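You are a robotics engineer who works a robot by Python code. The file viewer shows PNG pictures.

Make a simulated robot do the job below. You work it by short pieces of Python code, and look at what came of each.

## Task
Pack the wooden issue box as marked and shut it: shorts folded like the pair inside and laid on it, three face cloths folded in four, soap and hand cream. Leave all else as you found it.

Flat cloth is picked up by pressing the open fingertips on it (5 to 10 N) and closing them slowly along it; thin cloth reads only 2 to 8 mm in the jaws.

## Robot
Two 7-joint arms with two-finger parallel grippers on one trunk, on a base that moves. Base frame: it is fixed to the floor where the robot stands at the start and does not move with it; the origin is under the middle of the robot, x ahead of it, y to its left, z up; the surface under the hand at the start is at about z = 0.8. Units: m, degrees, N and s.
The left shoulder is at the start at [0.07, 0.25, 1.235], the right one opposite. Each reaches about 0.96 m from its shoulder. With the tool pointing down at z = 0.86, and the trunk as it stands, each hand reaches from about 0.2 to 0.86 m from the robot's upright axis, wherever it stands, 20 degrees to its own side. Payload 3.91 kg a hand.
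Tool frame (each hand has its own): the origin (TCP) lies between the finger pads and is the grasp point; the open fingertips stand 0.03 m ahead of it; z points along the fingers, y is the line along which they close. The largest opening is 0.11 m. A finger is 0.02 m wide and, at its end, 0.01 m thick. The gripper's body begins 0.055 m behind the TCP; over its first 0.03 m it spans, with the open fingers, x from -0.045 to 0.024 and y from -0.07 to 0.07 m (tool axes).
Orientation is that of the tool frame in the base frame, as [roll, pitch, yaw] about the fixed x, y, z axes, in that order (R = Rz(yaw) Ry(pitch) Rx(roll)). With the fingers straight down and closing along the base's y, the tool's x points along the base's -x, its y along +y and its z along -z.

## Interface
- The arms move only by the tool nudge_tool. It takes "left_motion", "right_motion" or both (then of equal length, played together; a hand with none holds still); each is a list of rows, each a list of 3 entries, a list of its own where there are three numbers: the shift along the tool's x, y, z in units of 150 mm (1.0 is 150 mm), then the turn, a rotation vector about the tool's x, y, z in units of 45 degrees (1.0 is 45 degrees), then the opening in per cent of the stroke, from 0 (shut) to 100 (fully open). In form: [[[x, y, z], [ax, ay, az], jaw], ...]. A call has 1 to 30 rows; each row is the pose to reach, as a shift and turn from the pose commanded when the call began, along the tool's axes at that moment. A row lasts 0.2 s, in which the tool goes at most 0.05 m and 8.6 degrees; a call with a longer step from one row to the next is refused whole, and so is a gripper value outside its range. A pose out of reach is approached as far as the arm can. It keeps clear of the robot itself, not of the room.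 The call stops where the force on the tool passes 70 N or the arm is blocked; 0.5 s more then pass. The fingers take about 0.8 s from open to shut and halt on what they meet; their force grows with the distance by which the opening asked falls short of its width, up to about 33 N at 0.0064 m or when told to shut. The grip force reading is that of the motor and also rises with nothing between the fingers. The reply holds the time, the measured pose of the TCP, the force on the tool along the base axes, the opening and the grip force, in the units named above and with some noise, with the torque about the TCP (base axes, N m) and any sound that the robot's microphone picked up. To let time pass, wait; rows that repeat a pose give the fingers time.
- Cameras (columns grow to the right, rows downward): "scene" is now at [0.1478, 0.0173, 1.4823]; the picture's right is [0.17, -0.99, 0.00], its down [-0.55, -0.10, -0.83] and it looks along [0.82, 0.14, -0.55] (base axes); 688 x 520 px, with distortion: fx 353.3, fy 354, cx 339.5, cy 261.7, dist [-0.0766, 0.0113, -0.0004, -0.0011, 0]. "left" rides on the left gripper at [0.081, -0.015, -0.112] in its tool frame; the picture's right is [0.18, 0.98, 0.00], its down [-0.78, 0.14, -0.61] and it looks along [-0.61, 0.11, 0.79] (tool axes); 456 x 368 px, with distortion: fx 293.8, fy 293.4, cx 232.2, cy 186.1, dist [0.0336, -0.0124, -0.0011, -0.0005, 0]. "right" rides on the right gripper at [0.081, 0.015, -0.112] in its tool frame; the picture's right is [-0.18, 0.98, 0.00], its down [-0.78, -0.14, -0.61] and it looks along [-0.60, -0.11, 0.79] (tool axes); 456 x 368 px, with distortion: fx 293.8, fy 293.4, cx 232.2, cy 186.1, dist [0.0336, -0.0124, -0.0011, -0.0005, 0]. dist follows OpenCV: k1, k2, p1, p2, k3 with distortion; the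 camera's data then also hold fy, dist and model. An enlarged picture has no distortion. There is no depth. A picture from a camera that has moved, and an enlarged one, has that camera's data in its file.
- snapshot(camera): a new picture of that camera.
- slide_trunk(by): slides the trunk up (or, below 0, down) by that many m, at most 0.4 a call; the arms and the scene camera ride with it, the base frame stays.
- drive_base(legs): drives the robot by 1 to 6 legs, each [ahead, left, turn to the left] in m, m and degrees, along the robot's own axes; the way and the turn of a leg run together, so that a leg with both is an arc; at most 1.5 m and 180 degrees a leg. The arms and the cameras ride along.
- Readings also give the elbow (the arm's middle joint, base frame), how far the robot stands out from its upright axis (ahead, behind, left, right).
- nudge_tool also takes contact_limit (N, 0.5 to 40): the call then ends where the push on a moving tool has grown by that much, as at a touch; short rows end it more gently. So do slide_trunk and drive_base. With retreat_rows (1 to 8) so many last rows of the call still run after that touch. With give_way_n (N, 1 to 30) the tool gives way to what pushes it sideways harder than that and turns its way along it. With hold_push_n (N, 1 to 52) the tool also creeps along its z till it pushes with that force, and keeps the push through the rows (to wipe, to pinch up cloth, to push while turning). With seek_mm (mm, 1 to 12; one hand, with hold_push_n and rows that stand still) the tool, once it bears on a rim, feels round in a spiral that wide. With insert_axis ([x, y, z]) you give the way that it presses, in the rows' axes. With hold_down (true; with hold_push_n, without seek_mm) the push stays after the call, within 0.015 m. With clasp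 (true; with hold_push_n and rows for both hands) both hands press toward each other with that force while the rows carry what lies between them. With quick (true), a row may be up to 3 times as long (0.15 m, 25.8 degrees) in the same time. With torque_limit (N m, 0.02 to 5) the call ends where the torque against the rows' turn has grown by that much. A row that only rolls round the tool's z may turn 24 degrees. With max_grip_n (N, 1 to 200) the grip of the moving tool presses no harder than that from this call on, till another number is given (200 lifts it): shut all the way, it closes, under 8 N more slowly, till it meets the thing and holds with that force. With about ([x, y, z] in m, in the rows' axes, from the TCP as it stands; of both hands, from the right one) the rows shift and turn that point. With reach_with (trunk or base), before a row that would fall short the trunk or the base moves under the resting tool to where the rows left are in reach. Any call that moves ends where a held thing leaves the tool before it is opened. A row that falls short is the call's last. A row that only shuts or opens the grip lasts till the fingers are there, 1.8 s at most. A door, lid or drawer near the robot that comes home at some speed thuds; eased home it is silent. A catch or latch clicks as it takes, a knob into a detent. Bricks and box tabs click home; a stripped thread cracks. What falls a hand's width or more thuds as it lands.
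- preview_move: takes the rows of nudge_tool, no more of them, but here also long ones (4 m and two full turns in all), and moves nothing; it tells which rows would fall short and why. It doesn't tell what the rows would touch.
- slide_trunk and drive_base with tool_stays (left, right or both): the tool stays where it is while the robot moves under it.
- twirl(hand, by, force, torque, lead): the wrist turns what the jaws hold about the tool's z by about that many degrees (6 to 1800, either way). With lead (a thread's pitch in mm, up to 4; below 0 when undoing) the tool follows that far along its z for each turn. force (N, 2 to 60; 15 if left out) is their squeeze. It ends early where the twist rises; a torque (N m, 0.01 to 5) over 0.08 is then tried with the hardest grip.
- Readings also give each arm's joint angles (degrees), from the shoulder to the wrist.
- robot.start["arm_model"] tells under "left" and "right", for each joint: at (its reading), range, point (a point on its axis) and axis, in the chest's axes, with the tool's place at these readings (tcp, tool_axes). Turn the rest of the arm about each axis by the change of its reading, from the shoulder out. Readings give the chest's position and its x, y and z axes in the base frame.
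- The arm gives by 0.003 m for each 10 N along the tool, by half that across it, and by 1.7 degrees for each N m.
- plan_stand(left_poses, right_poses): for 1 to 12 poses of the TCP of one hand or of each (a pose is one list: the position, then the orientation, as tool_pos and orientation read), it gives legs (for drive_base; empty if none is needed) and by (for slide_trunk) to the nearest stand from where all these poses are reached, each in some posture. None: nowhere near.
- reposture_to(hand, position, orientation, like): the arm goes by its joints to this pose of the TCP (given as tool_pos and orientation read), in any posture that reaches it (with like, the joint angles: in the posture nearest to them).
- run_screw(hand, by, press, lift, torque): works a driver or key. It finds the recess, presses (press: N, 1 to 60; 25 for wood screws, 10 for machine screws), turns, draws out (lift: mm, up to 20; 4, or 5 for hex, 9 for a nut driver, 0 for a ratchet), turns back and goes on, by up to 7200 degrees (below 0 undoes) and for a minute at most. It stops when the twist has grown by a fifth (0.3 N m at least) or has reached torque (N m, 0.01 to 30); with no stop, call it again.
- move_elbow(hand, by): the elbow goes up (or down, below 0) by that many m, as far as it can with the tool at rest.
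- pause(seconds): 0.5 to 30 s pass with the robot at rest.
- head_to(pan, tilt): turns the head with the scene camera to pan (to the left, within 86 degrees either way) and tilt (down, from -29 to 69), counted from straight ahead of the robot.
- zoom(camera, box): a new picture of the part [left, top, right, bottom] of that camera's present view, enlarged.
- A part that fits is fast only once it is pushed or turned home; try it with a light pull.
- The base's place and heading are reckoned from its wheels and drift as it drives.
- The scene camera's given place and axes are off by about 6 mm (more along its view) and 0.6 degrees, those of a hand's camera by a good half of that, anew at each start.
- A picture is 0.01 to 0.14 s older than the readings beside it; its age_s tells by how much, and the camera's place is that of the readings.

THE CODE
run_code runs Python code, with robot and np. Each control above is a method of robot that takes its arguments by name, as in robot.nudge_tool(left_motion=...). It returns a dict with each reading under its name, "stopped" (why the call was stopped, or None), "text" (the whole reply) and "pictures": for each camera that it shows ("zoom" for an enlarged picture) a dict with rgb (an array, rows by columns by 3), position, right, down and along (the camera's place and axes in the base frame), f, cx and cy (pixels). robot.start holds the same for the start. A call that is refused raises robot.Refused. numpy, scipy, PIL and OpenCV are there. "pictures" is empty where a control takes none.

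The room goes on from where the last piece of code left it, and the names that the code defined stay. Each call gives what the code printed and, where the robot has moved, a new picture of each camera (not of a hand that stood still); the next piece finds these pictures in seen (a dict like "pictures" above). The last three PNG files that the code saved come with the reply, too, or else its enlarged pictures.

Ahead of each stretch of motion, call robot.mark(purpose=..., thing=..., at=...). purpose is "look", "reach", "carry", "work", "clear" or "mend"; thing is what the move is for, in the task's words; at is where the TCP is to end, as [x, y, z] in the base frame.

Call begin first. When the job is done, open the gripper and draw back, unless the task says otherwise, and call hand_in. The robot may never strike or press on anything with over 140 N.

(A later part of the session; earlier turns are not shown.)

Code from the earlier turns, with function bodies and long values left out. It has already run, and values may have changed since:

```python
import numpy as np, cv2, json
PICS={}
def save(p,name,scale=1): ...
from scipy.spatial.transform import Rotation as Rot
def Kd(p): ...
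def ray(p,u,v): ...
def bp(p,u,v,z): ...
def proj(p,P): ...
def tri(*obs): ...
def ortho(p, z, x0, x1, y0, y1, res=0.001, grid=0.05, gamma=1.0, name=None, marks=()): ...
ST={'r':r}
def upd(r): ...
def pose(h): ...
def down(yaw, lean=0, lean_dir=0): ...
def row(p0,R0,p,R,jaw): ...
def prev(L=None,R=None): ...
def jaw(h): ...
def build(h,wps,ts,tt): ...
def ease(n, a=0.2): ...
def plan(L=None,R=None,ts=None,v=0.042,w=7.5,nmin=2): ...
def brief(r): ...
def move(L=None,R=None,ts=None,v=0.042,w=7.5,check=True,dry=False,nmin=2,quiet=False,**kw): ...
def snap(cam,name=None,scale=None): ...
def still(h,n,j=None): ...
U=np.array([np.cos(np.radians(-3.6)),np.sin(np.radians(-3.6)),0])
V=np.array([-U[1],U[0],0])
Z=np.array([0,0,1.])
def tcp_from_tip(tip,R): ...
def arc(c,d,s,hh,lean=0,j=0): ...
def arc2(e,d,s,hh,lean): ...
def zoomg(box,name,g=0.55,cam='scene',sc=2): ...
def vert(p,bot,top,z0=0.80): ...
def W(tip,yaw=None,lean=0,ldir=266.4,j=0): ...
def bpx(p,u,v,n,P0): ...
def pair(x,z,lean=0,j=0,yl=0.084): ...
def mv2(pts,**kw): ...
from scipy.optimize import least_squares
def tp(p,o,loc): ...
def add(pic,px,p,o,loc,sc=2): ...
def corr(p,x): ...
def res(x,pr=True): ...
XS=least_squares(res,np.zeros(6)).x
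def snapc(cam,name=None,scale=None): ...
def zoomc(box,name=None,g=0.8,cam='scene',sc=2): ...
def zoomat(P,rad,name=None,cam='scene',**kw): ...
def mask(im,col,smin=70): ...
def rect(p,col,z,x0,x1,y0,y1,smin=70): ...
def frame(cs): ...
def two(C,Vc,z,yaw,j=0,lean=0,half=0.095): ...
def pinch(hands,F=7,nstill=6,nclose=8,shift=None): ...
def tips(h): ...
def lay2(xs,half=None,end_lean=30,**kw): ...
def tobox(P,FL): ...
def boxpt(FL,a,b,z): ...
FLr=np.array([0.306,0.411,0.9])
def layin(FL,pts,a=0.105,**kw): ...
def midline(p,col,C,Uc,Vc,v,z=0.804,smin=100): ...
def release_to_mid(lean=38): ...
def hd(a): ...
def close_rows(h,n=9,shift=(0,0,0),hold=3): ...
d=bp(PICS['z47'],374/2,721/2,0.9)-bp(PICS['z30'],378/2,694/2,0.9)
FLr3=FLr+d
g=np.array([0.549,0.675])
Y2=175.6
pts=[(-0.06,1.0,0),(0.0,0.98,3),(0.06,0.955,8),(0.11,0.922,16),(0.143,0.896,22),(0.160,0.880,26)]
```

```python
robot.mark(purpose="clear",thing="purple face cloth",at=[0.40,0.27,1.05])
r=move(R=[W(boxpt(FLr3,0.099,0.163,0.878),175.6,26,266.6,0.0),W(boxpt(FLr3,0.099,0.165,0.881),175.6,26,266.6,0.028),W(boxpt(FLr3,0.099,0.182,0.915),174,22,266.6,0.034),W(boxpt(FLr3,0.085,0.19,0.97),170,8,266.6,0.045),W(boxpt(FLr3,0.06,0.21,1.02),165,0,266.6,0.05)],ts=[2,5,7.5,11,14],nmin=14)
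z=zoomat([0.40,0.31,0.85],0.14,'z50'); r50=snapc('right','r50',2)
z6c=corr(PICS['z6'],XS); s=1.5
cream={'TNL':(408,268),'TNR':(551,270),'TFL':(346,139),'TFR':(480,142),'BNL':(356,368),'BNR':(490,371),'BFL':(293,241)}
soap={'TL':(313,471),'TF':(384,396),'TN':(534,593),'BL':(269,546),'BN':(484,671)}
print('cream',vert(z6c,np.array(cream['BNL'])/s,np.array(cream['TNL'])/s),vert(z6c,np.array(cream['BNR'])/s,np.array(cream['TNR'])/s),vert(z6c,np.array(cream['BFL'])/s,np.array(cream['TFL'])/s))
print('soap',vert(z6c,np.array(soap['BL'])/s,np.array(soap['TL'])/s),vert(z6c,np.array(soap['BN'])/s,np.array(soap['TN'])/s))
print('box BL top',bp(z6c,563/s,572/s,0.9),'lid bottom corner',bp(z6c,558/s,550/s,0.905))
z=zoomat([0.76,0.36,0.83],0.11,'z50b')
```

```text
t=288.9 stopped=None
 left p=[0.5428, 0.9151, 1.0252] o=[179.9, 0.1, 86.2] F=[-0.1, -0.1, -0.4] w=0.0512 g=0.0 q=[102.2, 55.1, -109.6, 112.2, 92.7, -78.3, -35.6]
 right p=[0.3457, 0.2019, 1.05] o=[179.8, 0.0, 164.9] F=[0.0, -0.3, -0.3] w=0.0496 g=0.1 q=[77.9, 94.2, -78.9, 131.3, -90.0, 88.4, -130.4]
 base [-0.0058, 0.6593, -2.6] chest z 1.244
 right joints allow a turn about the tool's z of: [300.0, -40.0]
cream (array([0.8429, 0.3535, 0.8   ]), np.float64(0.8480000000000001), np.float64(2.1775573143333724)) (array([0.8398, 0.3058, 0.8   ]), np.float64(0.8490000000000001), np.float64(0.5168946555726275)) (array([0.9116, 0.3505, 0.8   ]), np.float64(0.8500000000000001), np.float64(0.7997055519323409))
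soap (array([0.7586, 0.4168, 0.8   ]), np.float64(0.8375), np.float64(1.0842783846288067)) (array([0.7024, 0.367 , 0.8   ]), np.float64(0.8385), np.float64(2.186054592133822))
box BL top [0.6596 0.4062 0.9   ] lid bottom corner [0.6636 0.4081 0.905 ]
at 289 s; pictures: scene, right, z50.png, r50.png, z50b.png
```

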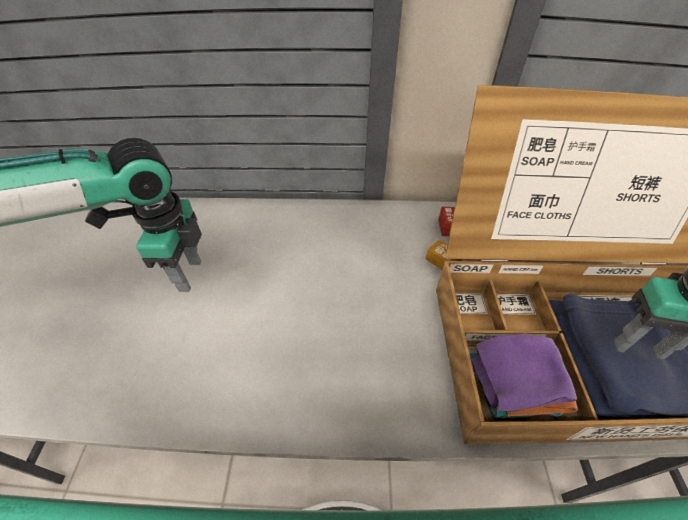

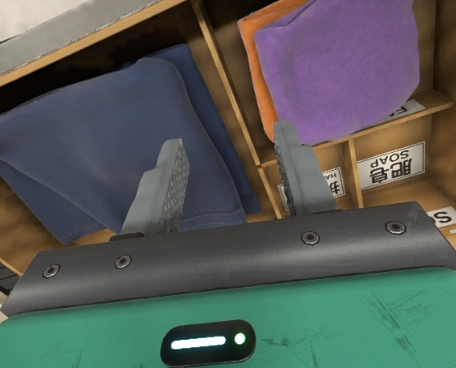

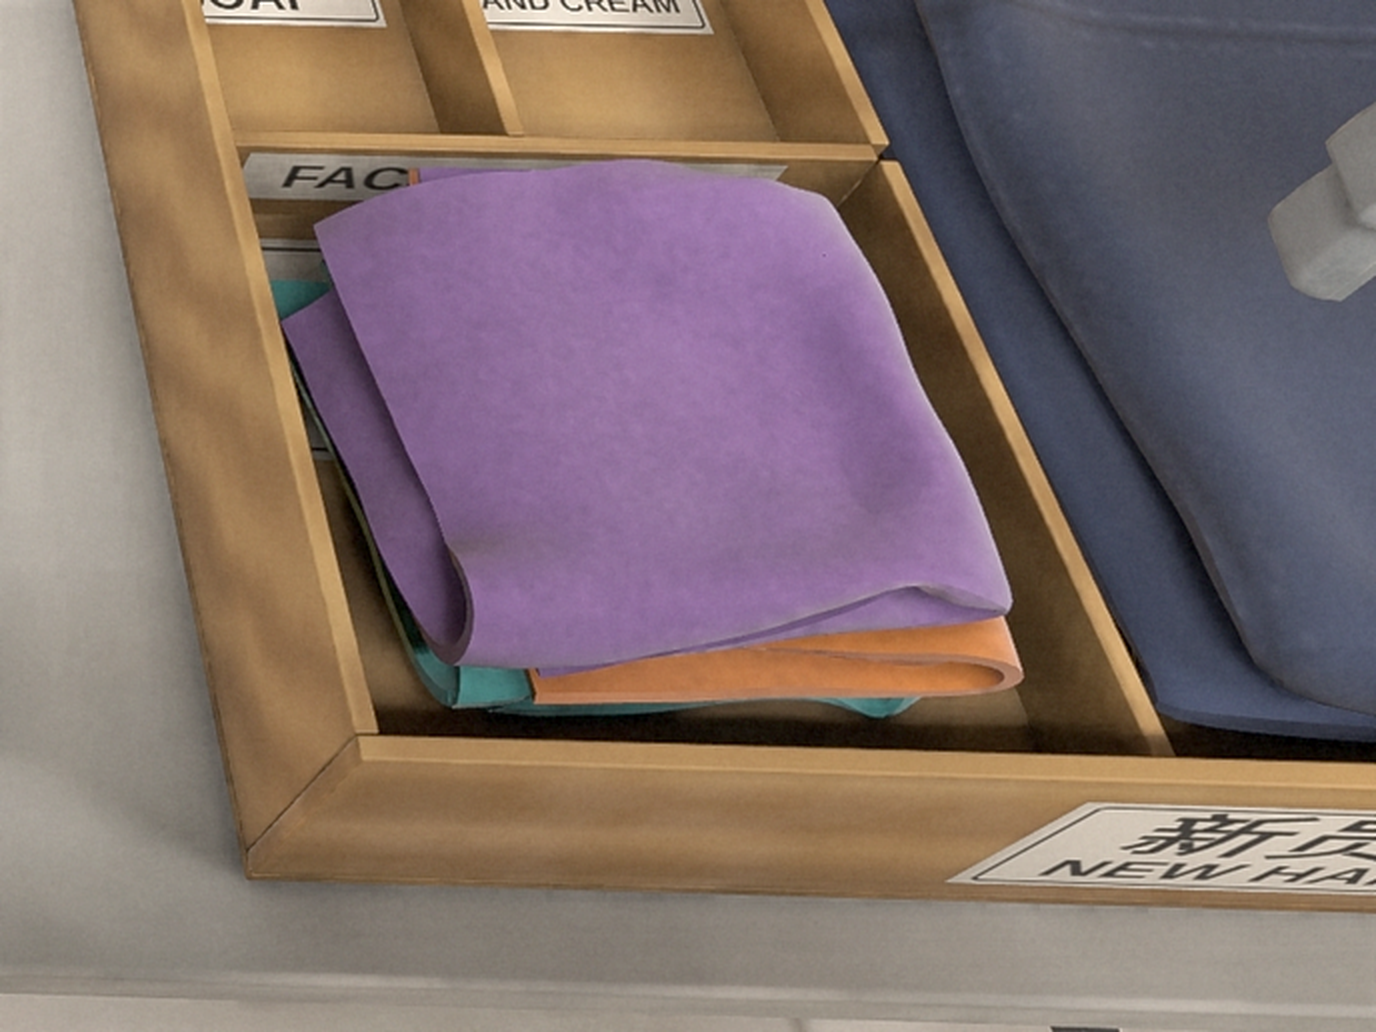

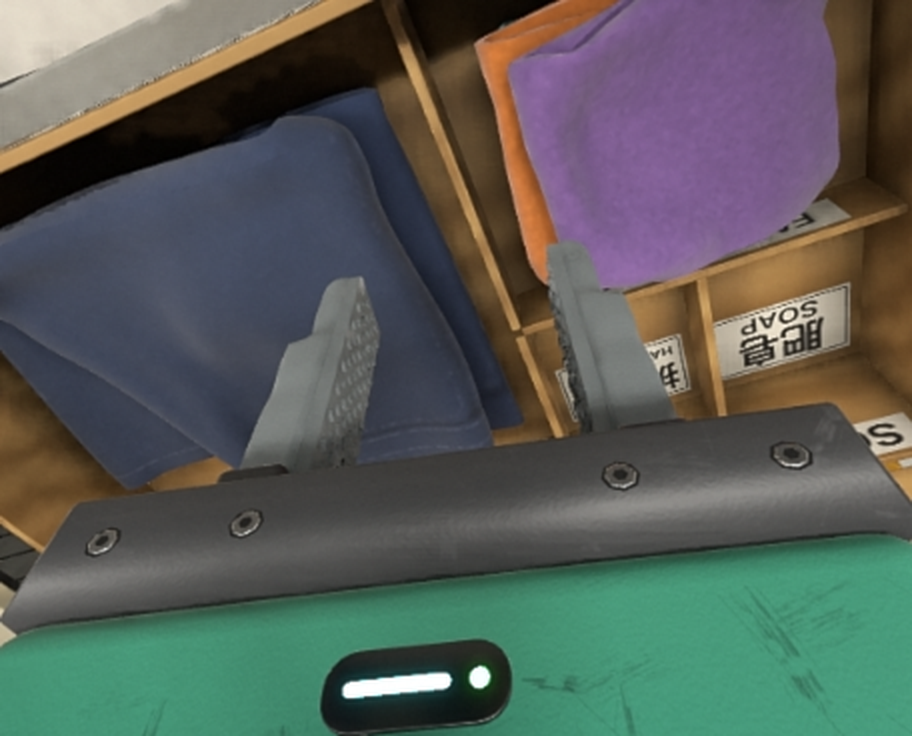

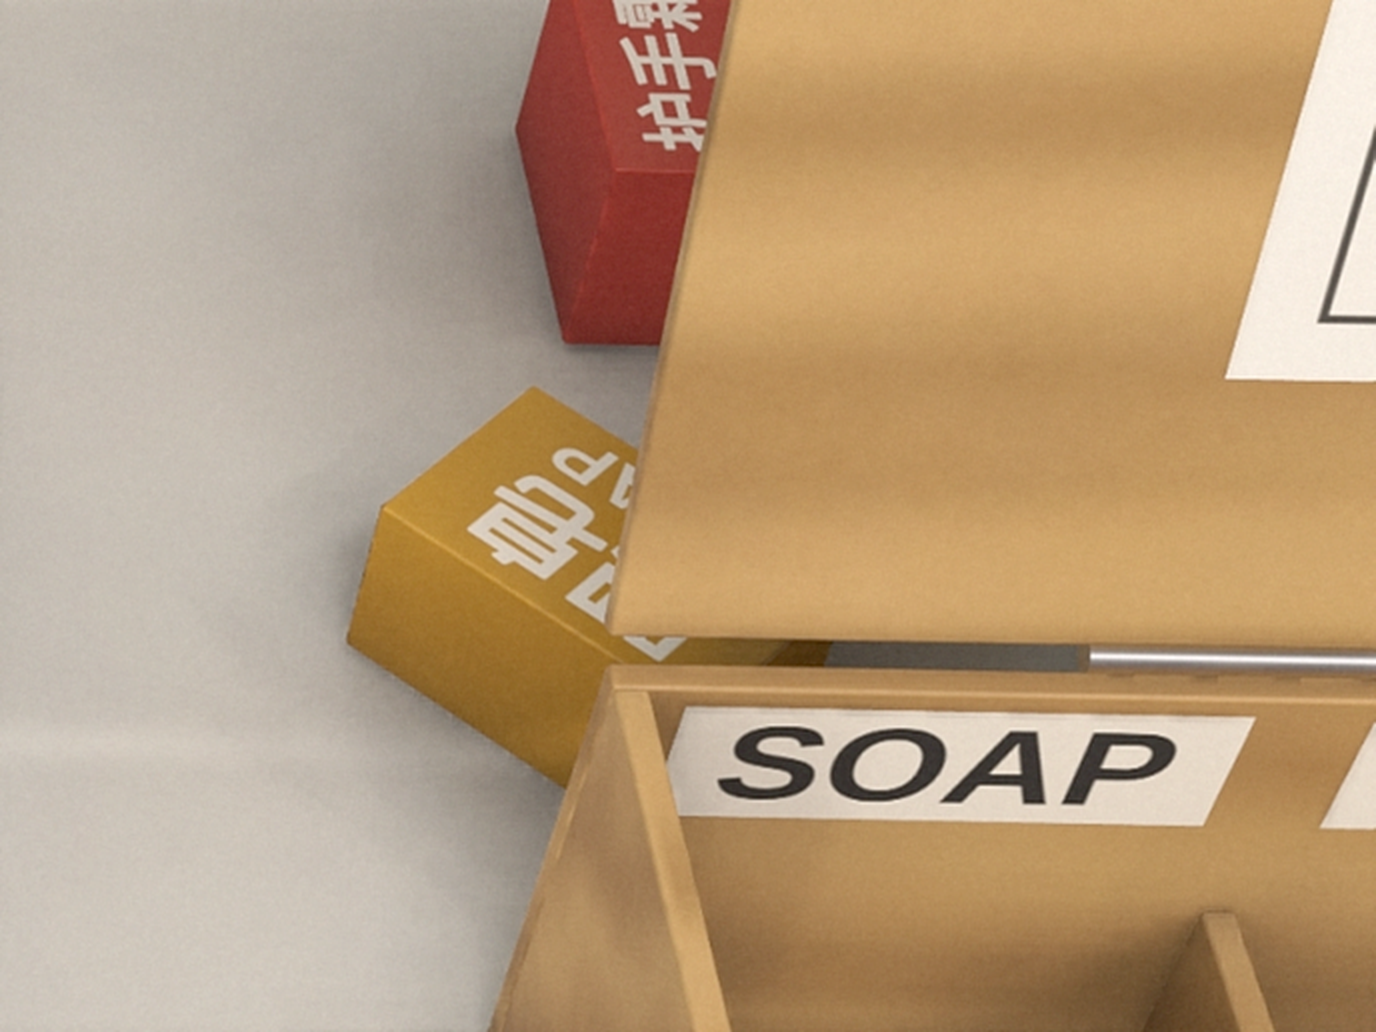

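```python
AM=robot.start['arm_model']
def fk(h,q):
    m=AM[h]; pts=np.array(m['point']+[m['tcp']],float); ax=np.array(m['axis'],float); T=np.array(m['tool_axes'],float).T
    for i in range(7):
        Rm=Rot.from_rotvec(ax[i]/np.linalg.norm(ax[i])*np.radians(q[i]-m['at'][i])).as_matrix()
        pts[i+1:]=(pts[i+1:]-pts[i])@Rm.T+pts[i]; ax[i+1:]=ax[i+1:]@Rm.T; T=Rm@T
    return pts,T
def world(pts,base,cz):
    Rm=Rot.from_euler('z',base[2],degrees=True).as_matrix(); return pts@Rm.T+np.array([base[0]+0.003,base[1],cz]),Rm
r=ST['r']; pts,T=fk('left',r['left_joint angles']); Pw,Rm=world(pts,r['robot x, y, heading'],r['chest position'][2]); print(Pw[[3,7]],r['left_elbow'],r['left_tool_pos'])
def ik(h,p,R,base,cz,q0,wq=0.002,ez=None):
    lo,hi=np.array(AM[h]['range']).T
    def f(q):
        pts,T=fk(h,q); Pw,Rm=world(pts,base,cz)
        e=list((Pw[7]-p)*100)+list((Rot.from_matrix(Rm@T)*R.inv()).as_rotvec()*30)+list((q-q0)*wq)
        if ez is not None: e.append((Pw[3,2]-ez)*5)
        return e
    s=least_squares(f,np.clip(q0,lo+.1,hi-.1),bounds=(lo,hi)); pts,T=fk(h,s.x); Pw,Rm=world(pts,base,cz)
    return s.x,Pw,np.linalg.norm(Pw[7]-p)
# obstacles in the present frame
z50b=PICS['z50b']; HBL=bp(z50b,610/2,667/2,0.9); print('hinge corner',HBL, 'soap BL',bp(z50b,347/2,640/2,.8),'cream BNL',bp(z50b,565/2,343/2,.8))
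sc=snapc('scene','s50')
o,rr=ray(sc,478,86); n=V; LT=o+rr*((HBL-o)@V)/(rr@V); print('lid top left',LT,np.linalg.norm(LT-HBL),np.degrees(np.arctan2((LT-HBL)@U,LT[2]-0.9)))
print('soap top',[bp(z6c,*(np.array(soap[k])/1.5),0.838) for k in ('TL','TF','TN')])
print('cream top',[bp(z6c,*(np.array(cream[k])/1.5),0.849) for k in ('TNL','TNR','TFL','TFR')])
```

```text
[[0.3282 1.211  1.291 ]
 [0.5383 0.9128 1.0292]] [0.3309, 1.2139, 1.289] [0.5428, 0.9151, 1.0252]
hinge corner [0.6491 0.4057 0.9   ] soap BL [0.748  0.4143 0.8   ] cream BNL [0.8325 0.3515 0.8   ]
lid top left [0.7378 0.4002 1.2457] 0.3569576380649024 14.408380613384255
soap top [array([0.758 , 0.4167, 0.838 ]), array([0.7916, 0.3795, 0.838 ]), array([0.7034, 0.3672, 0.838 ])]
cream top [array([0.8428, 0.3549, 0.849 ]), array([0.8402, 0.3057, 0.849 ]), array([0.9126, 0.3492, 0.849 ]), array([0.9093, 0.301 , 0.849 ])]
at 289 s; pictures: none, as the robot has not moved
```

```python
def lid_dist(P,H0=None,lean=16):
    H0=HBL if H0 is None else H0
    e=U*np.sin(np.radians(lean))+Z*np.cos(np.radians(lean)); n=U*np.cos(np.radians(lean))-Z*np.sin(np.radians(lean))
    d=np.atleast_2d(P)-H0; s=d@e; b=-d@V; t=d@n
    return np.sqrt(np.maximum(0,np.maximum(-s,s-0.357))**2+np.maximum(0,np.maximum(-b,b-0.61))**2+np.maximum(0,np.maximum(-t,t-0.01))**2)
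def clear(Pw):
    seg=lambda a,b:a+(b-a)*np.linspace(0,1,30)[:,None]
    return lid_dist(seg(Pw[3],Pw[5])).min(),lid_dist(seg(Pw[5],Pw[5]+(Pw[7]-Pw[5])*0.7)).min()
SO=np.array([0.737,0.371,0]); CR=np.array([0.866,0.326,0]); FLc=HBL-U*0.354
poses={'soap':W(SO+hd(41.5)*0.008+Z*0.82,41.5,15,41.5),'soapP':W(boxpt(FLc,0.275,0.055,0.828),86.6,15,86.6),'cream':W(CR+Z*0.825,87.5,20,87.5),'creamP':W(boxpt(FLc,0.275,0.174,0.832),86.6,20,86.6)}
q0=np.array(r['left_joint angles'])
for base,cz in (((0.035,0.52,-45),1.244),((0.035,0.58,-35),1.244),((0.035,0.58,-35),1.14),((0.04,0.50,-30),1.244),((0.04,0.56,-45),1.244)):
    print(base,cz)
    for k,(p,R,j) in poses.items():
        for ez in (None,):
            q,Pw,e=ik('left',p,R,base,cz,q0,ez=ez); print('  ',k,'err %.3f'%e,q.round(0),'elbow',Pw[3].round(2),'clear',np.round(clear(Pw),3))
```

```text
(0.035, 0.52, -45) 1.244
   soap err 0.000 [  79.   57. -107.   81.  105.  -59.  -77.] elbow [0.65 0.72 1.2 ] clear [0.08  0.086]
   soapP err 0.000 [  78.   60. -110.  116.   66.  -52.   15.] elbow [0.65 0.74 1.19] clear [0.115 0.08 ]
   cream err 0.000 [  76.   49. -101.   59.  109.  -52.  -46.] elbow [0.65 0.67 1.17] clear [0.121 0.165]
   creamP err 0.000 [  76.   46. -104.  106.   67.  -51.   18.] elbow [0.65 0.65 1.17] clear [0.105 0.08 ]
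(0.035, 0.58, -35) 1.244
   soap err 0.000 [  77.   33. -101.   63.  104.  -65.  -79.] elbow [0.63 0.72 1.16] clear [0.079 0.086]
   soapP err 0.000 [  78.   38. -106.  102.   72.  -55.   11.] elbow [0.63 0.75 1.17] clear [0.115 0.08 ]
   cream err 0.000 [ 74.  21. -95.  31. 108. -60. -54.] elbow [0.61 0.64 1.14] clear [0.106 0.165]
   creamP err 0.000 [  77.   24. -103.   88.   75.  -52.   10.] elbow [0.62 0.66 1.16] clear [0.114 0.08 ]
(0.035, 0.58, -35) 1.14
   soap err 0.000 [  86.   37. -100.   70.  106.  -72.  -74.] elbow [0.63 0.74 1.11] clear [0.081 0.086]
   soapP err 0.000 [  89.   40. -105.  108.   82.  -61.   11.] elbow [0.63 0.77 1.13] clear [0.115 0.08 ]
   cream err 0.000 [ 84.  27. -97.  43. 108. -65. -46.] elbow [0.63 0.67 1.1 ] clear [0.121 0.165]
   creamP err 0.000 [  88.   26. -102.   94.   83.  -57.   11.] elbow [0.63 0.67 1.12] clear [0.11 0.08]
(0.04, 0.5, -30) 1.244
   soap err 0.000 [  77.   37. -102.   69.  103.  -65.  -81.] elbow [0.62 0.71 1.17] clear [0.077 0.086]
   soapP err 0.000 [  78.   43. -107.  108.   71.  -55.    8.] elbow [0.61 0.76 1.18] clear [0.115 0.08 ]
   cream err 0.000 [ 75.  26. -96.  41. 108. -59. -54.] elbow [0.61 0.64 1.15] clear [0.107 0.165]
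   creamP err 0.000 [  76.   29. -103.   96.   72.  -52.   10.] elbow [0.61 0.66 1.16] clear [0.114 0.08 ]
(0.04, 0.56, -45) 1.244
   soap err 0.000 [  79.   52. -105.   77.  104.  -60.  -74.] elbow [0.66 0.73 1.19] clear [0.081 0.086]
   soapP err 0.000 [  78.   54. -108.  113.   67.  -53.   17.] elbow [0.66 0.74 1.19] clear [0.115 0.08 ]
   cream err 0.000 [  76.   44. -100.   55.  108.  -53.  -44.] elbow [0.66 0.67 1.17] clear [0.124 0.165]
   creamP err 0.000 [  76.   41. -103.  101.   69.  -52.   18.] elbow [0.66 0.65 1.17] clear [0.104 0.08 ]
at 289 s; pictures: none, as the robot has not moved
```

```python
robot.mark(purpose="reach",thing="soap",at=[0.745,0.38,0.85])
r=move(L=[W([0.71,0.70,0.93],60,12,60,0.075)],R=[W([0.37,0.36,1.02],150,0,0,0.05)])
b=r['robot x, y, heading']; print(r['left_elbow'],r['right_elbow'])
def leg_to(b,t):
    dth=np.radians(t[2]-b[2]); d=Rot.from_euler('z',-b[2],degrees=True).apply([t[0]-b[0],t[1]-b[1],0])[:2]
    if abs(dth)>1e-4:
        M=np.array([[np.sin(dth),-(1-np.cos(dth))],[1-np.cos(dth),np.sin(dth)]])/dth; d=np.linalg.solve(M,d)
    return [float(d[0]),float(d[1]),float(np.degrees(dth))]
lg=leg_to(b,(0.03,0.53,-38)); print(lg)
r=upd(robot.drive_base(legs=[lg],tool_stays='left')); brief(r); print(r['left_elbow'],r['right_elbow'])
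s51=snapc('scene','s51',2); l51=snapc('left','l51',2)
```

```text
t=291.9 stopped=None
 left p=[0.7137, 0.7074, 0.9589] o=[-179.8, 11.7, 60.4] F=[0.0, 0.3, 0.0] w=0.075 g=0.0 q=[87.0, 17.8, -100.4, 62.2, 104.3, -75.4, -75.3]
 right p=[0.3696, 0.3596, 1.0498] o=[179.8, 0.0, 150.1] F=[0.2, -0.1, -0.3] w=0.0496 g=0.0 q=[83.9, 69.9, -83.7, 138.0, -91.2, 91.8, -84.7]
 base [-0.0057, 0.6593, -2.6] chest z 1.2438
 left joints allow a turn about the tool's z of: [90.0, -260.0] | right joints allow a turn about the tool's z of: [250.0, -80.0]
[0.4669, 0.9939, 1.22] [0.1919, 0.0331, 1.23]
[0.07960149640257767, -0.11063477101131977, -35.4]
t=297.5 stopped=None
 left p=[0.7139, 0.711, 0.9587] o=[-180.0, 11.9, 60.3] F=[0.0, 0.4, 0.0] w=0.075 g=0.1 q=[88.7, 93.3, -103.7, 104.4, 98.0, -71.6, -73.7]
 right p=[0.166, 0.0701, 1.0504] o=[179.9, 0.1, 115.0] F=[-0.3, 0.0, 0.0] w=0.0496 g=0.0 q=[83.7, 69.7, -83.8, 137.6, -91.4, 91.6, -84.9]
 base [0.0337, 0.5307, -37.9] chest z 1.2448
[0.483, 1.004, 1.2408] [-0.1669, -0.097, 1.2298]
at 297 s; pictures: scene, right, left, s51.png, l51.png
```

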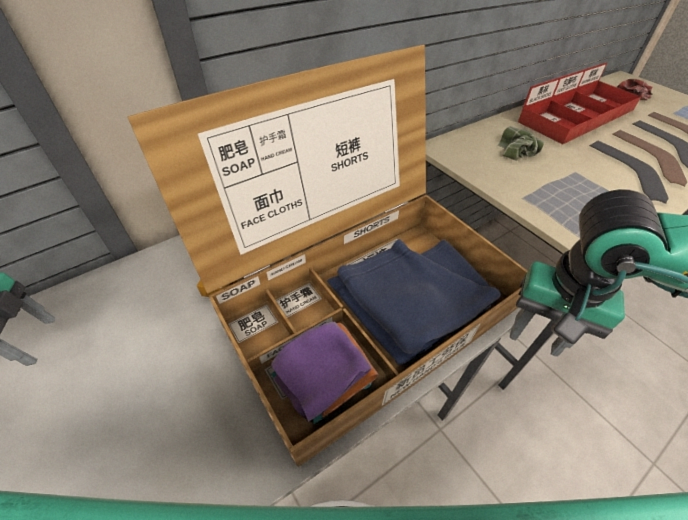

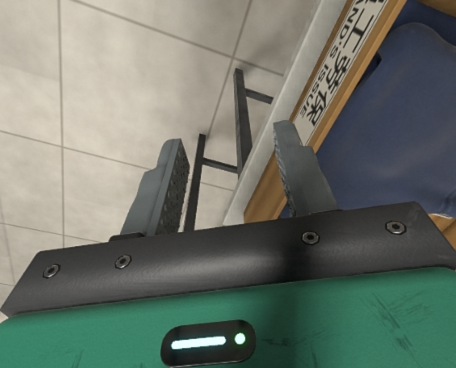

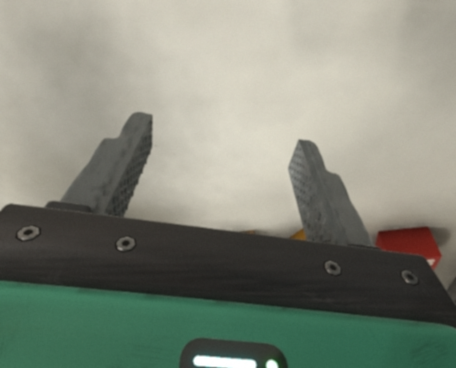

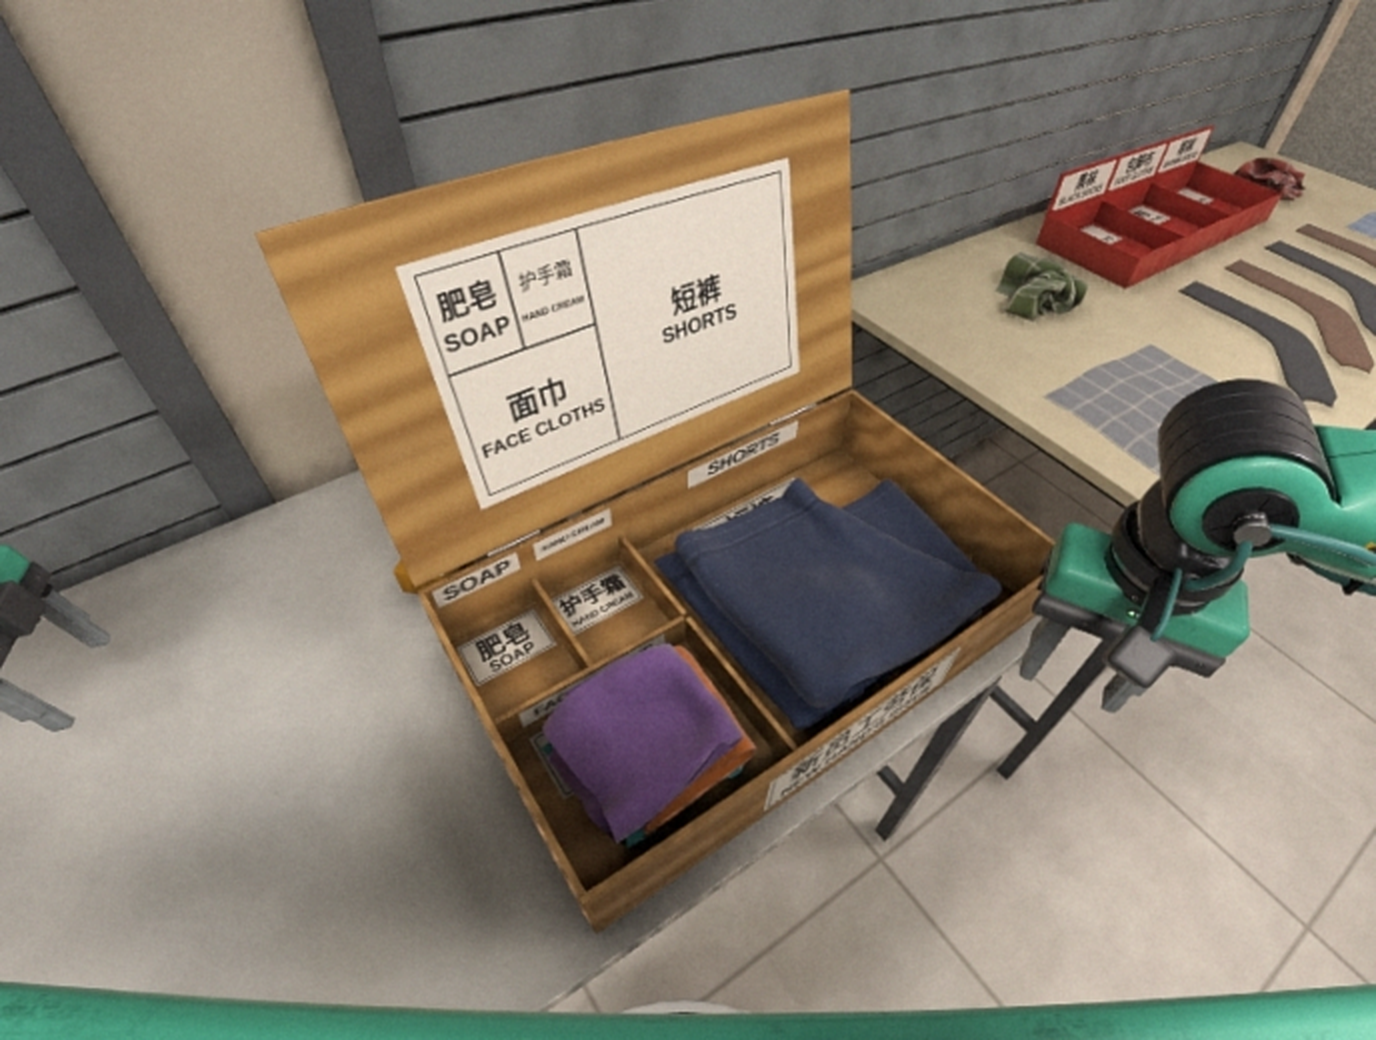

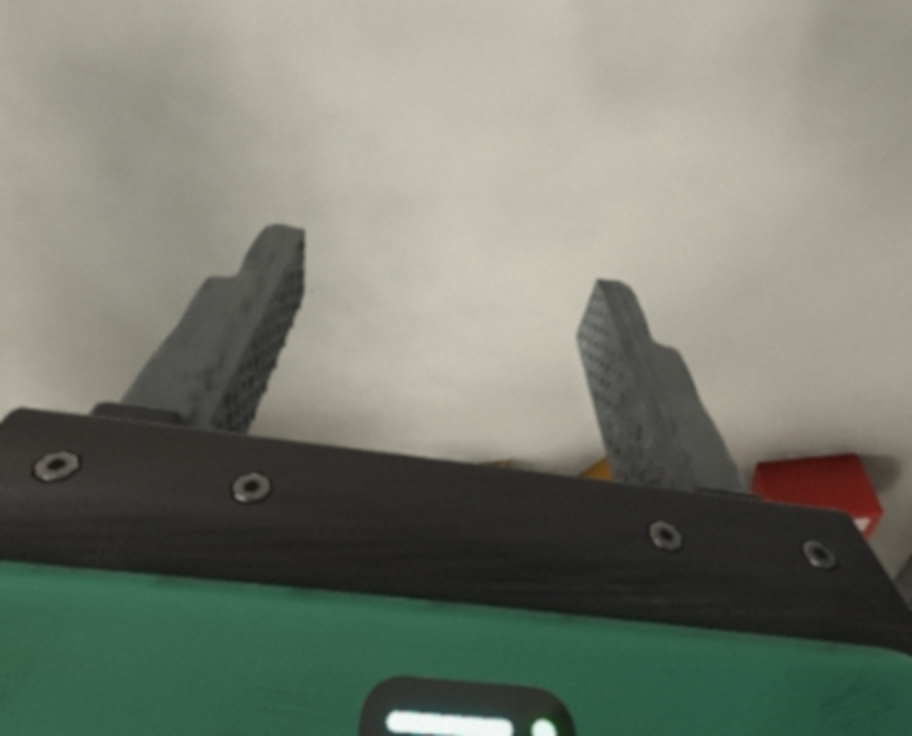

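```python
z51=zoomc([195,250,400,475],'z51',g=0.7)
z51b=zoomc([255,305,385,430],'z51b',g=0.7)
for k,q in {'FL':(292.5,449),'BL':(208,294),'BR':(428,195)}.items(): print(k,bp(s51,*q,0.9))
```

```text
FL [0.295  0.4226 0.9   ]
BL [0.6519 0.4083 0.9   ]
BR [ 0.6132 -0.1997  0.9   ]
at 297 s; pictures: z51.png, z51b.png
```

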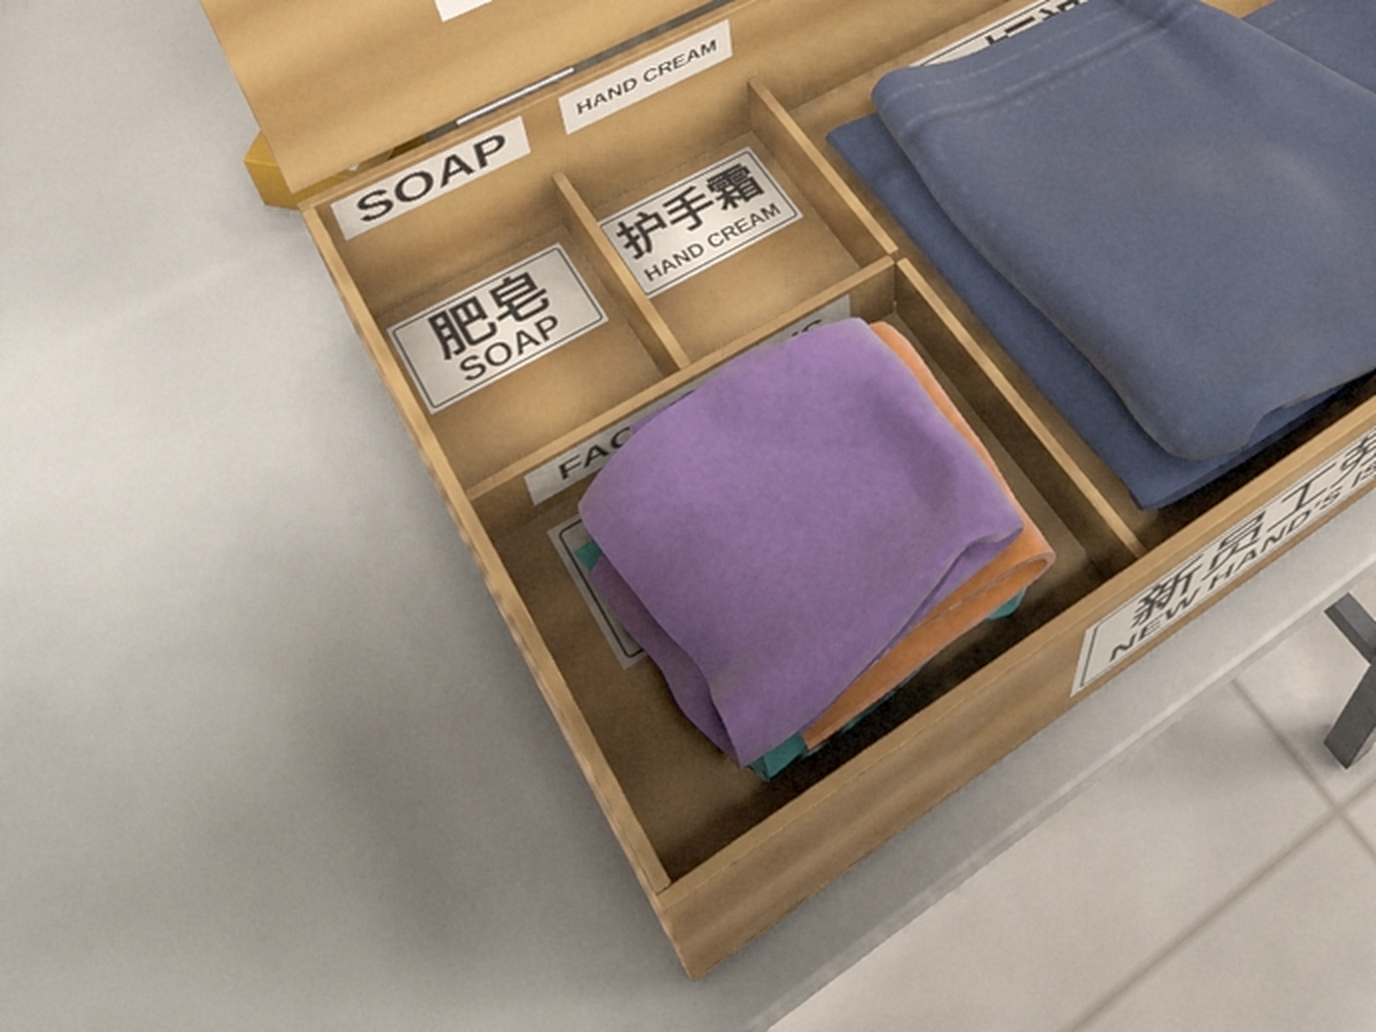

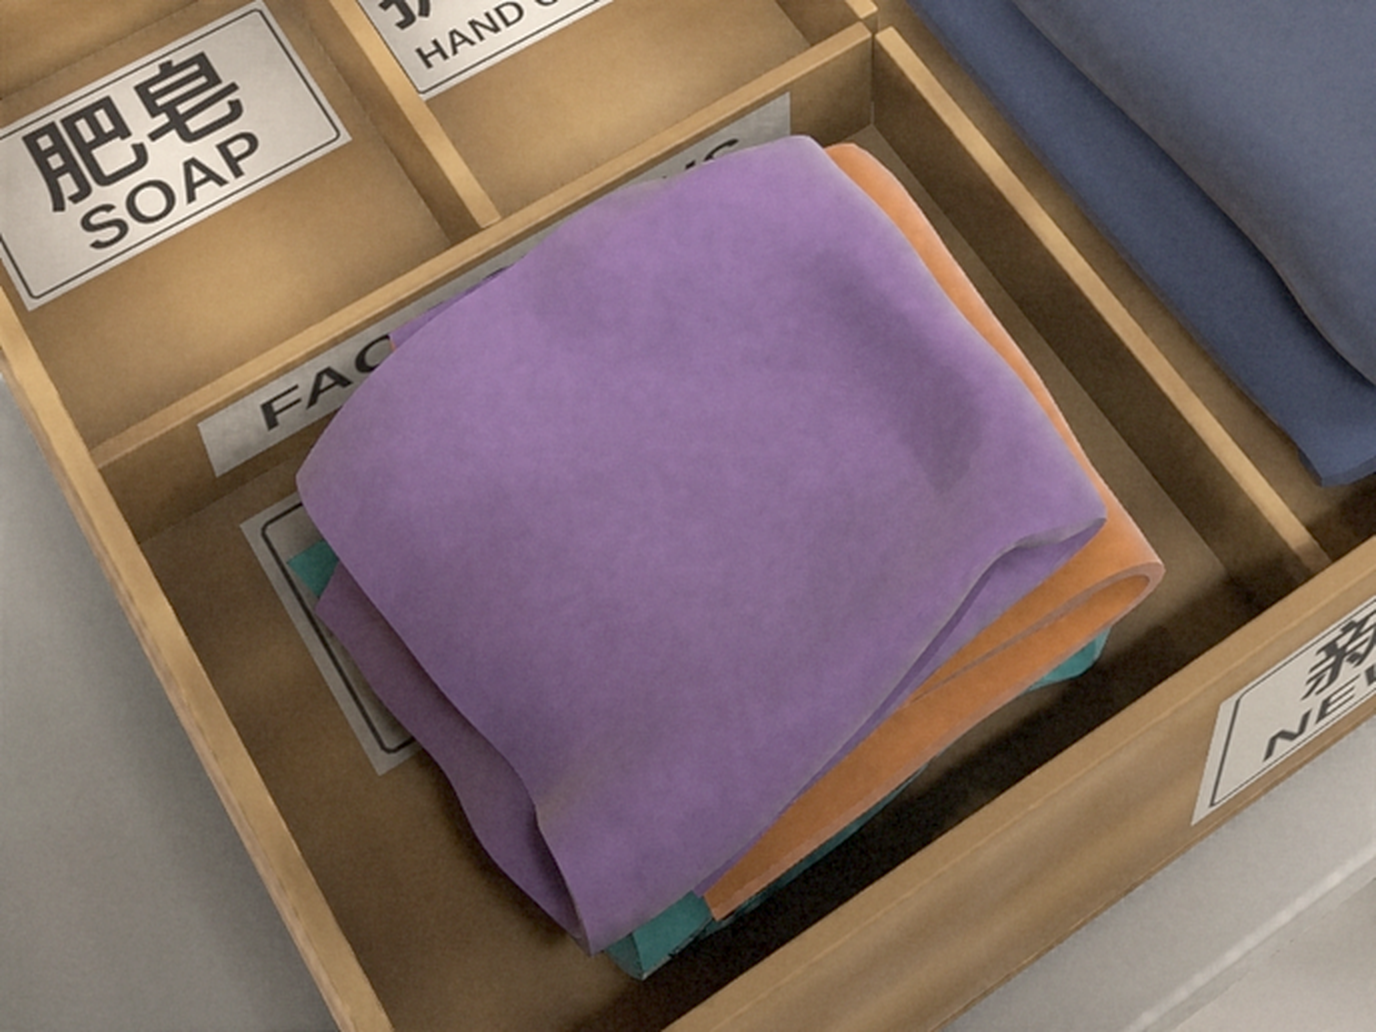

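```python
HBL=np.array([0.652,0.408,0.9]); FLc=HBL-U*0.355
SO=np.array([0.740,0.374,0]); axS=hd(41.5)*np.sin(np.radians(15))+Z*np.cos(np.radians(15))
gS=SO+hd(41.5)*0.006+Z*0.817
r=move(L=[W([0.77,0.53,0.925],48,14,48,0.075),W(gS+axS*0.085,41.5,15,41.5,0.075)],v=0.035)
pts,T=fk('left',r['left_joint angles']); print(r['left_elbow'],clear(world(pts,r['robot x, y, heading'],r['chest position'][2])[0]))
l52=snapc('left','l52',2)
ortho(l52,0.838,0.64,0.94,0.25,0.47,res=0.0004,grid=0.02,name='o52',marks=[SO])
```

```text
t=300.8 stopped=None
 left p=[0.7661, 0.3959, 0.9281] o=[179.9, 15.1, 41.5] F=[0.1, 0.3, 0.0] w=0.075 g=0.1 q=[83.9, 49.3, -100.4, 76.8, 104.7, -70.3, -77.5]
 right p=[0.1656, 0.0691, 1.0498] o=[179.9, 0.1, 115.0] F=[-0.4, 0.0, -0.4] w=0.0496 g=0.0 q=[83.6, 69.8, -84.0, 137.9, -91.7, 91.5, -84.8]
 base [0.0337, 0.5307, -37.9] chest z 1.2466
 left joints allow a turn about the tool's z of: [90.0, -260.0]
[0.6341, 0.7482, 1.2139] (np.float64(0.07679413227419968), np.float64(0.07787582490709548))
at 301 s; pictures: scene, left, l52.png, o52.png
```

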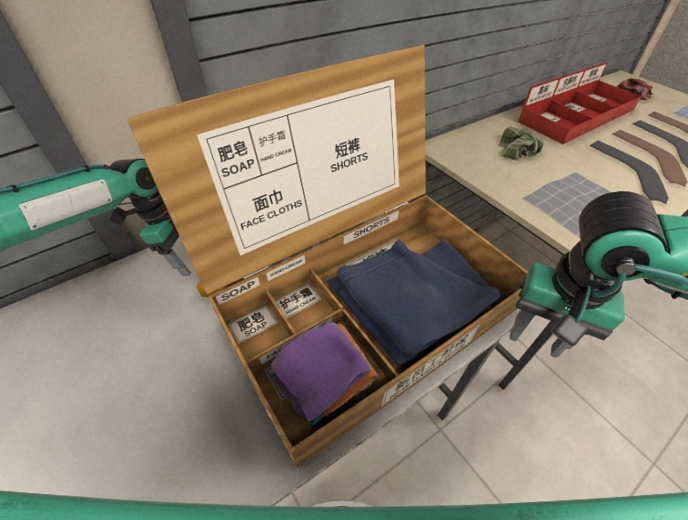

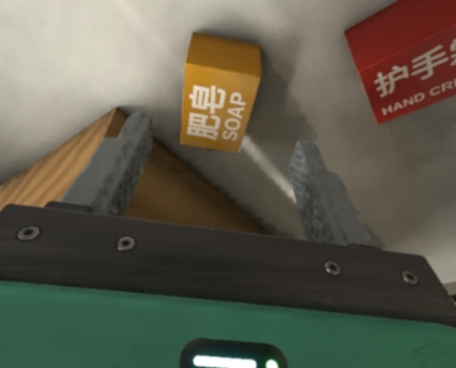

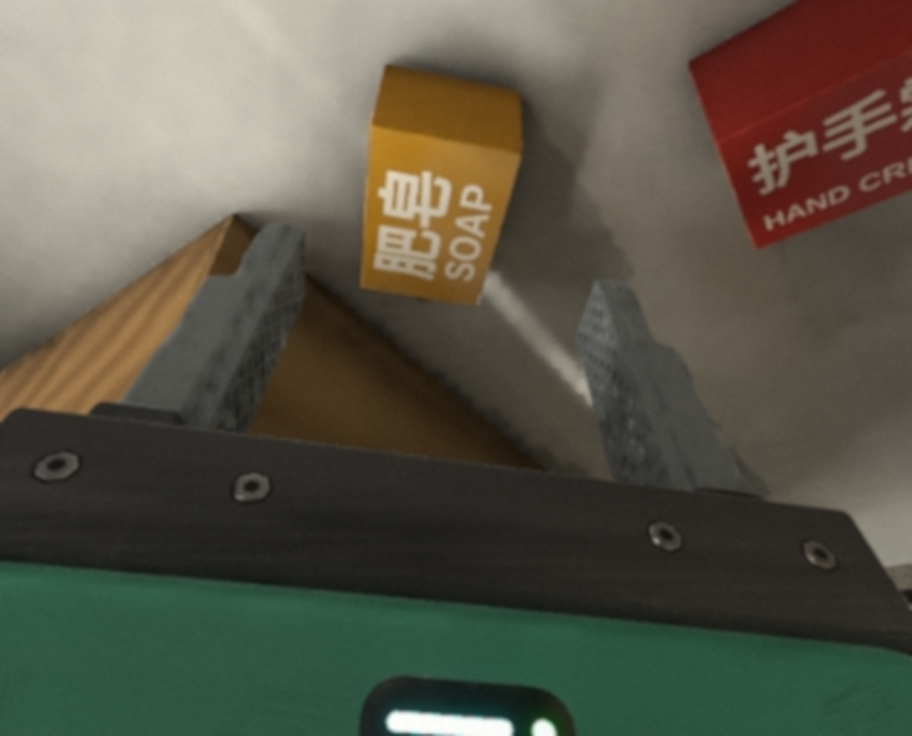

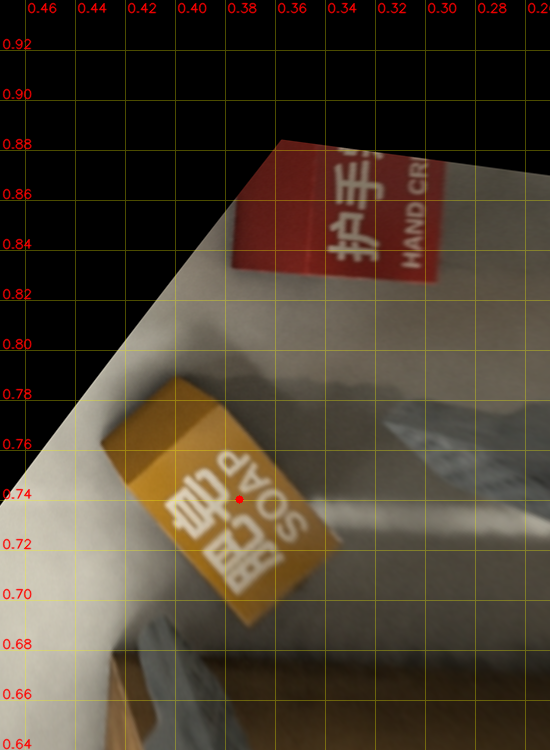

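```python
Cs=np.array([bp(l52,u/2-.25,v/2-.25,0.838) for u,v in ((373,125),(521,155),(478,304),(361,288))]); print(Cs,Cs.mean(0))
lng=(Cs[0]-Cs[3])+(Cs[1]-Cs[2]); ys=np.degrees(np.arctan2(lng[1],lng[0])); print(ys,np.linalg.norm(lng)/2,np.linalg.norm(Cs[0]-Cs[1]))
print('cream',[bp(l52,u/2,v/2,0.849) for u,v in ((718,143),(757,247))],bp(l52,690/2,63/2,0.8),'box BL bottom',bp(l52,233/2,214/2,0.8))
SOc=Cs.mean(0); SOc[2]=0
gS=SOc-hd(ys)*0.001+Z*0.817
robot.mark(purpose="reach",thing="soap",at=list(map(float,W(gS,ys,15,ys)[0])))
r=move(L=[W(gS+axS*0.04,ys,15,ys,0.072),W(gS,ys,15,ys,0.072)],v=0.02,quiet=True)
r=upd(robot.nudge_tool(left_motion=still('left',2,0.0),max_grip_n=10)); ST['jaw_left']=0.0; brief(r)
snapc('left','l53',2)
```

```text
[[0.7462 0.4187 0.838 ]
 [0.7783 0.3815 0.838 ]
 [0.7236 0.3334 0.838 ]
 [0.6893 0.3701 0.838 ]] [0.7343 0.376  0.838 ]
40.93094521205199 0.07386077429236762 0.04913616730628978
cream [array([0.8315, 0.3549, 0.849 ]), array([0.8282, 0.3071, 0.849 ])] [0.8319 0.3548 0.8   ] box BL bottom [0.6437 0.4137 0.8   ]
t=304.6 stopped=None
 left p=[0.7389, 0.3813, 0.846] o=[-179.8, 14.8, 41.1] F=[-0.2, 0.0, -0.5] w=0.0498 g=10.1 q=[77.3, 45.6, -102.3, 75.2, 102.0, -62.8, -76.6]
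 right p=[0.1656, 0.069, 1.0498] o=[179.9, 0.0, 115.0] F=[-0.2, 0.0, -0.2] w=0.0496 g=0.1 q=[83.6, 69.8, -83.9, 137.9, -91.6, 91.5, -84.8]
 base [0.0337, 0.5308, -37.9] chest z 1.2461
 left joints allow a turn about the tool's z of: [90.0, -260.0]
at 305 s; pictures: scene, left, l53.png
```

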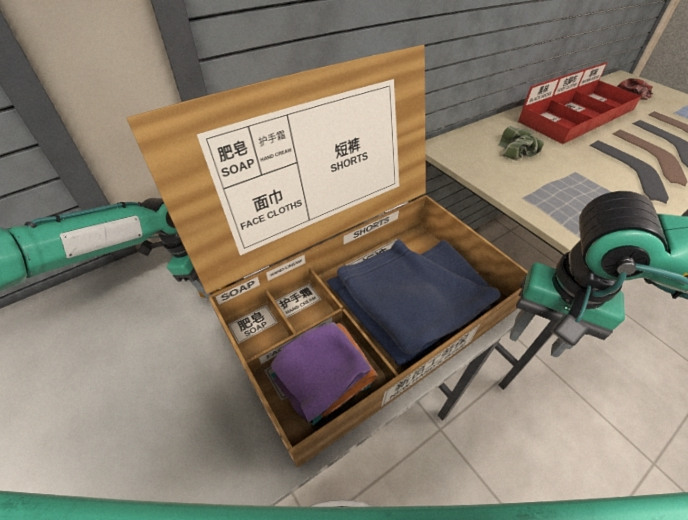

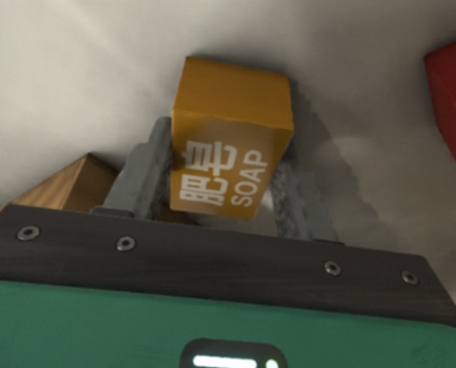

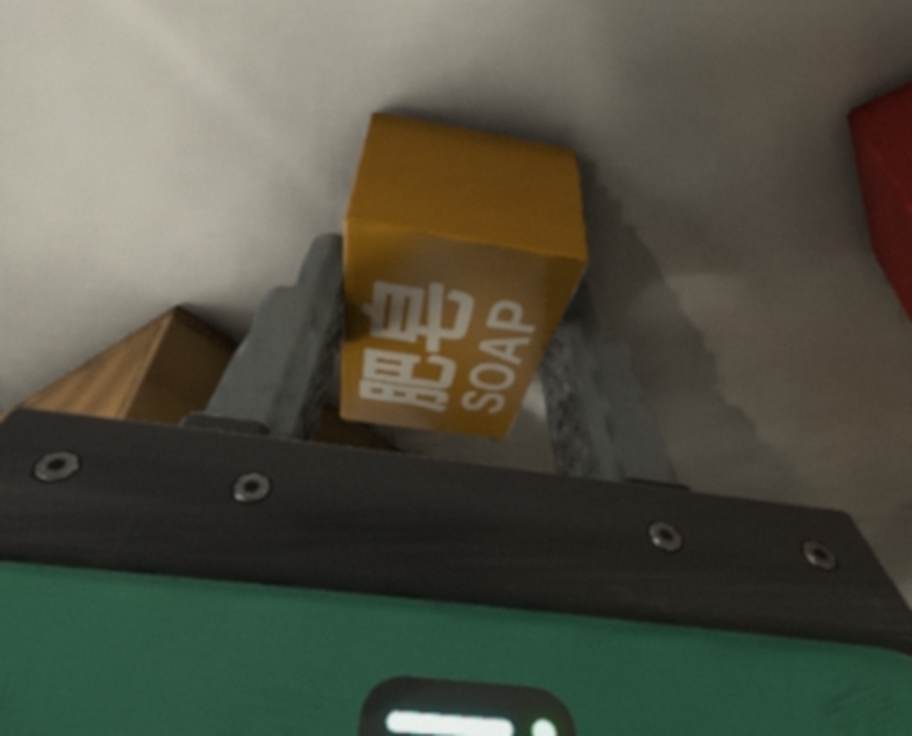

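```python
FLl=FLc+np.array([-0.006,0.004,0])
pS=boxpt(FLl,0.275,0.061,0.825)
robot.mark(purpose="carry",thing="soap",at=list(map(float,W(pS,86.6,15,86.6)[0])))
r=move(L=[W(gS+axS*0.05,ys,15,ys),W([0.755,0.47,0.905],52,15,52),W([0.68,0.535,0.94],70,15,70),W([0.585,0.48,0.95],83,15,83),W(pS+Z*0.12+V*0.012,86.6,15,86.6)],v=0.036)
l54=snapc('left','l54',2); z54=zoomc([180,240,340,400],'z54',g=0.7)
ortho(l54,0.847,0.44,0.70,0.16,0.46,res=0.0004,grid=0.02,name='o54',marks=[pS])
```

```text
t=308.5 stopped=None
 left p=[0.5635, 0.3765, 0.974] o=[179.9, 15.2, 86.3] F=[0.1, 0.3, -1.7] w=0.0498 g=10.1 q=[88.5, 55.0, -102.3, 119.7, 79.4, -63.6, 10.6]
 right p=[0.1655, 0.0691, 1.0498] o=[179.9, 0.1, 115.0] F=[-0.1, -0.3, 0.0] w=0.0496 g=0.1 q=[83.8, 69.8, -83.8, 137.8, -91.4, 91.7, -84.8]
 base [0.0337, 0.5308, -37.9] chest z 1.2448
 left joints allow a turn about the tool's z of: [180.0, -160.0]
at 308 s; pictures: scene, left, l54.png, z54.png, o54.png
```

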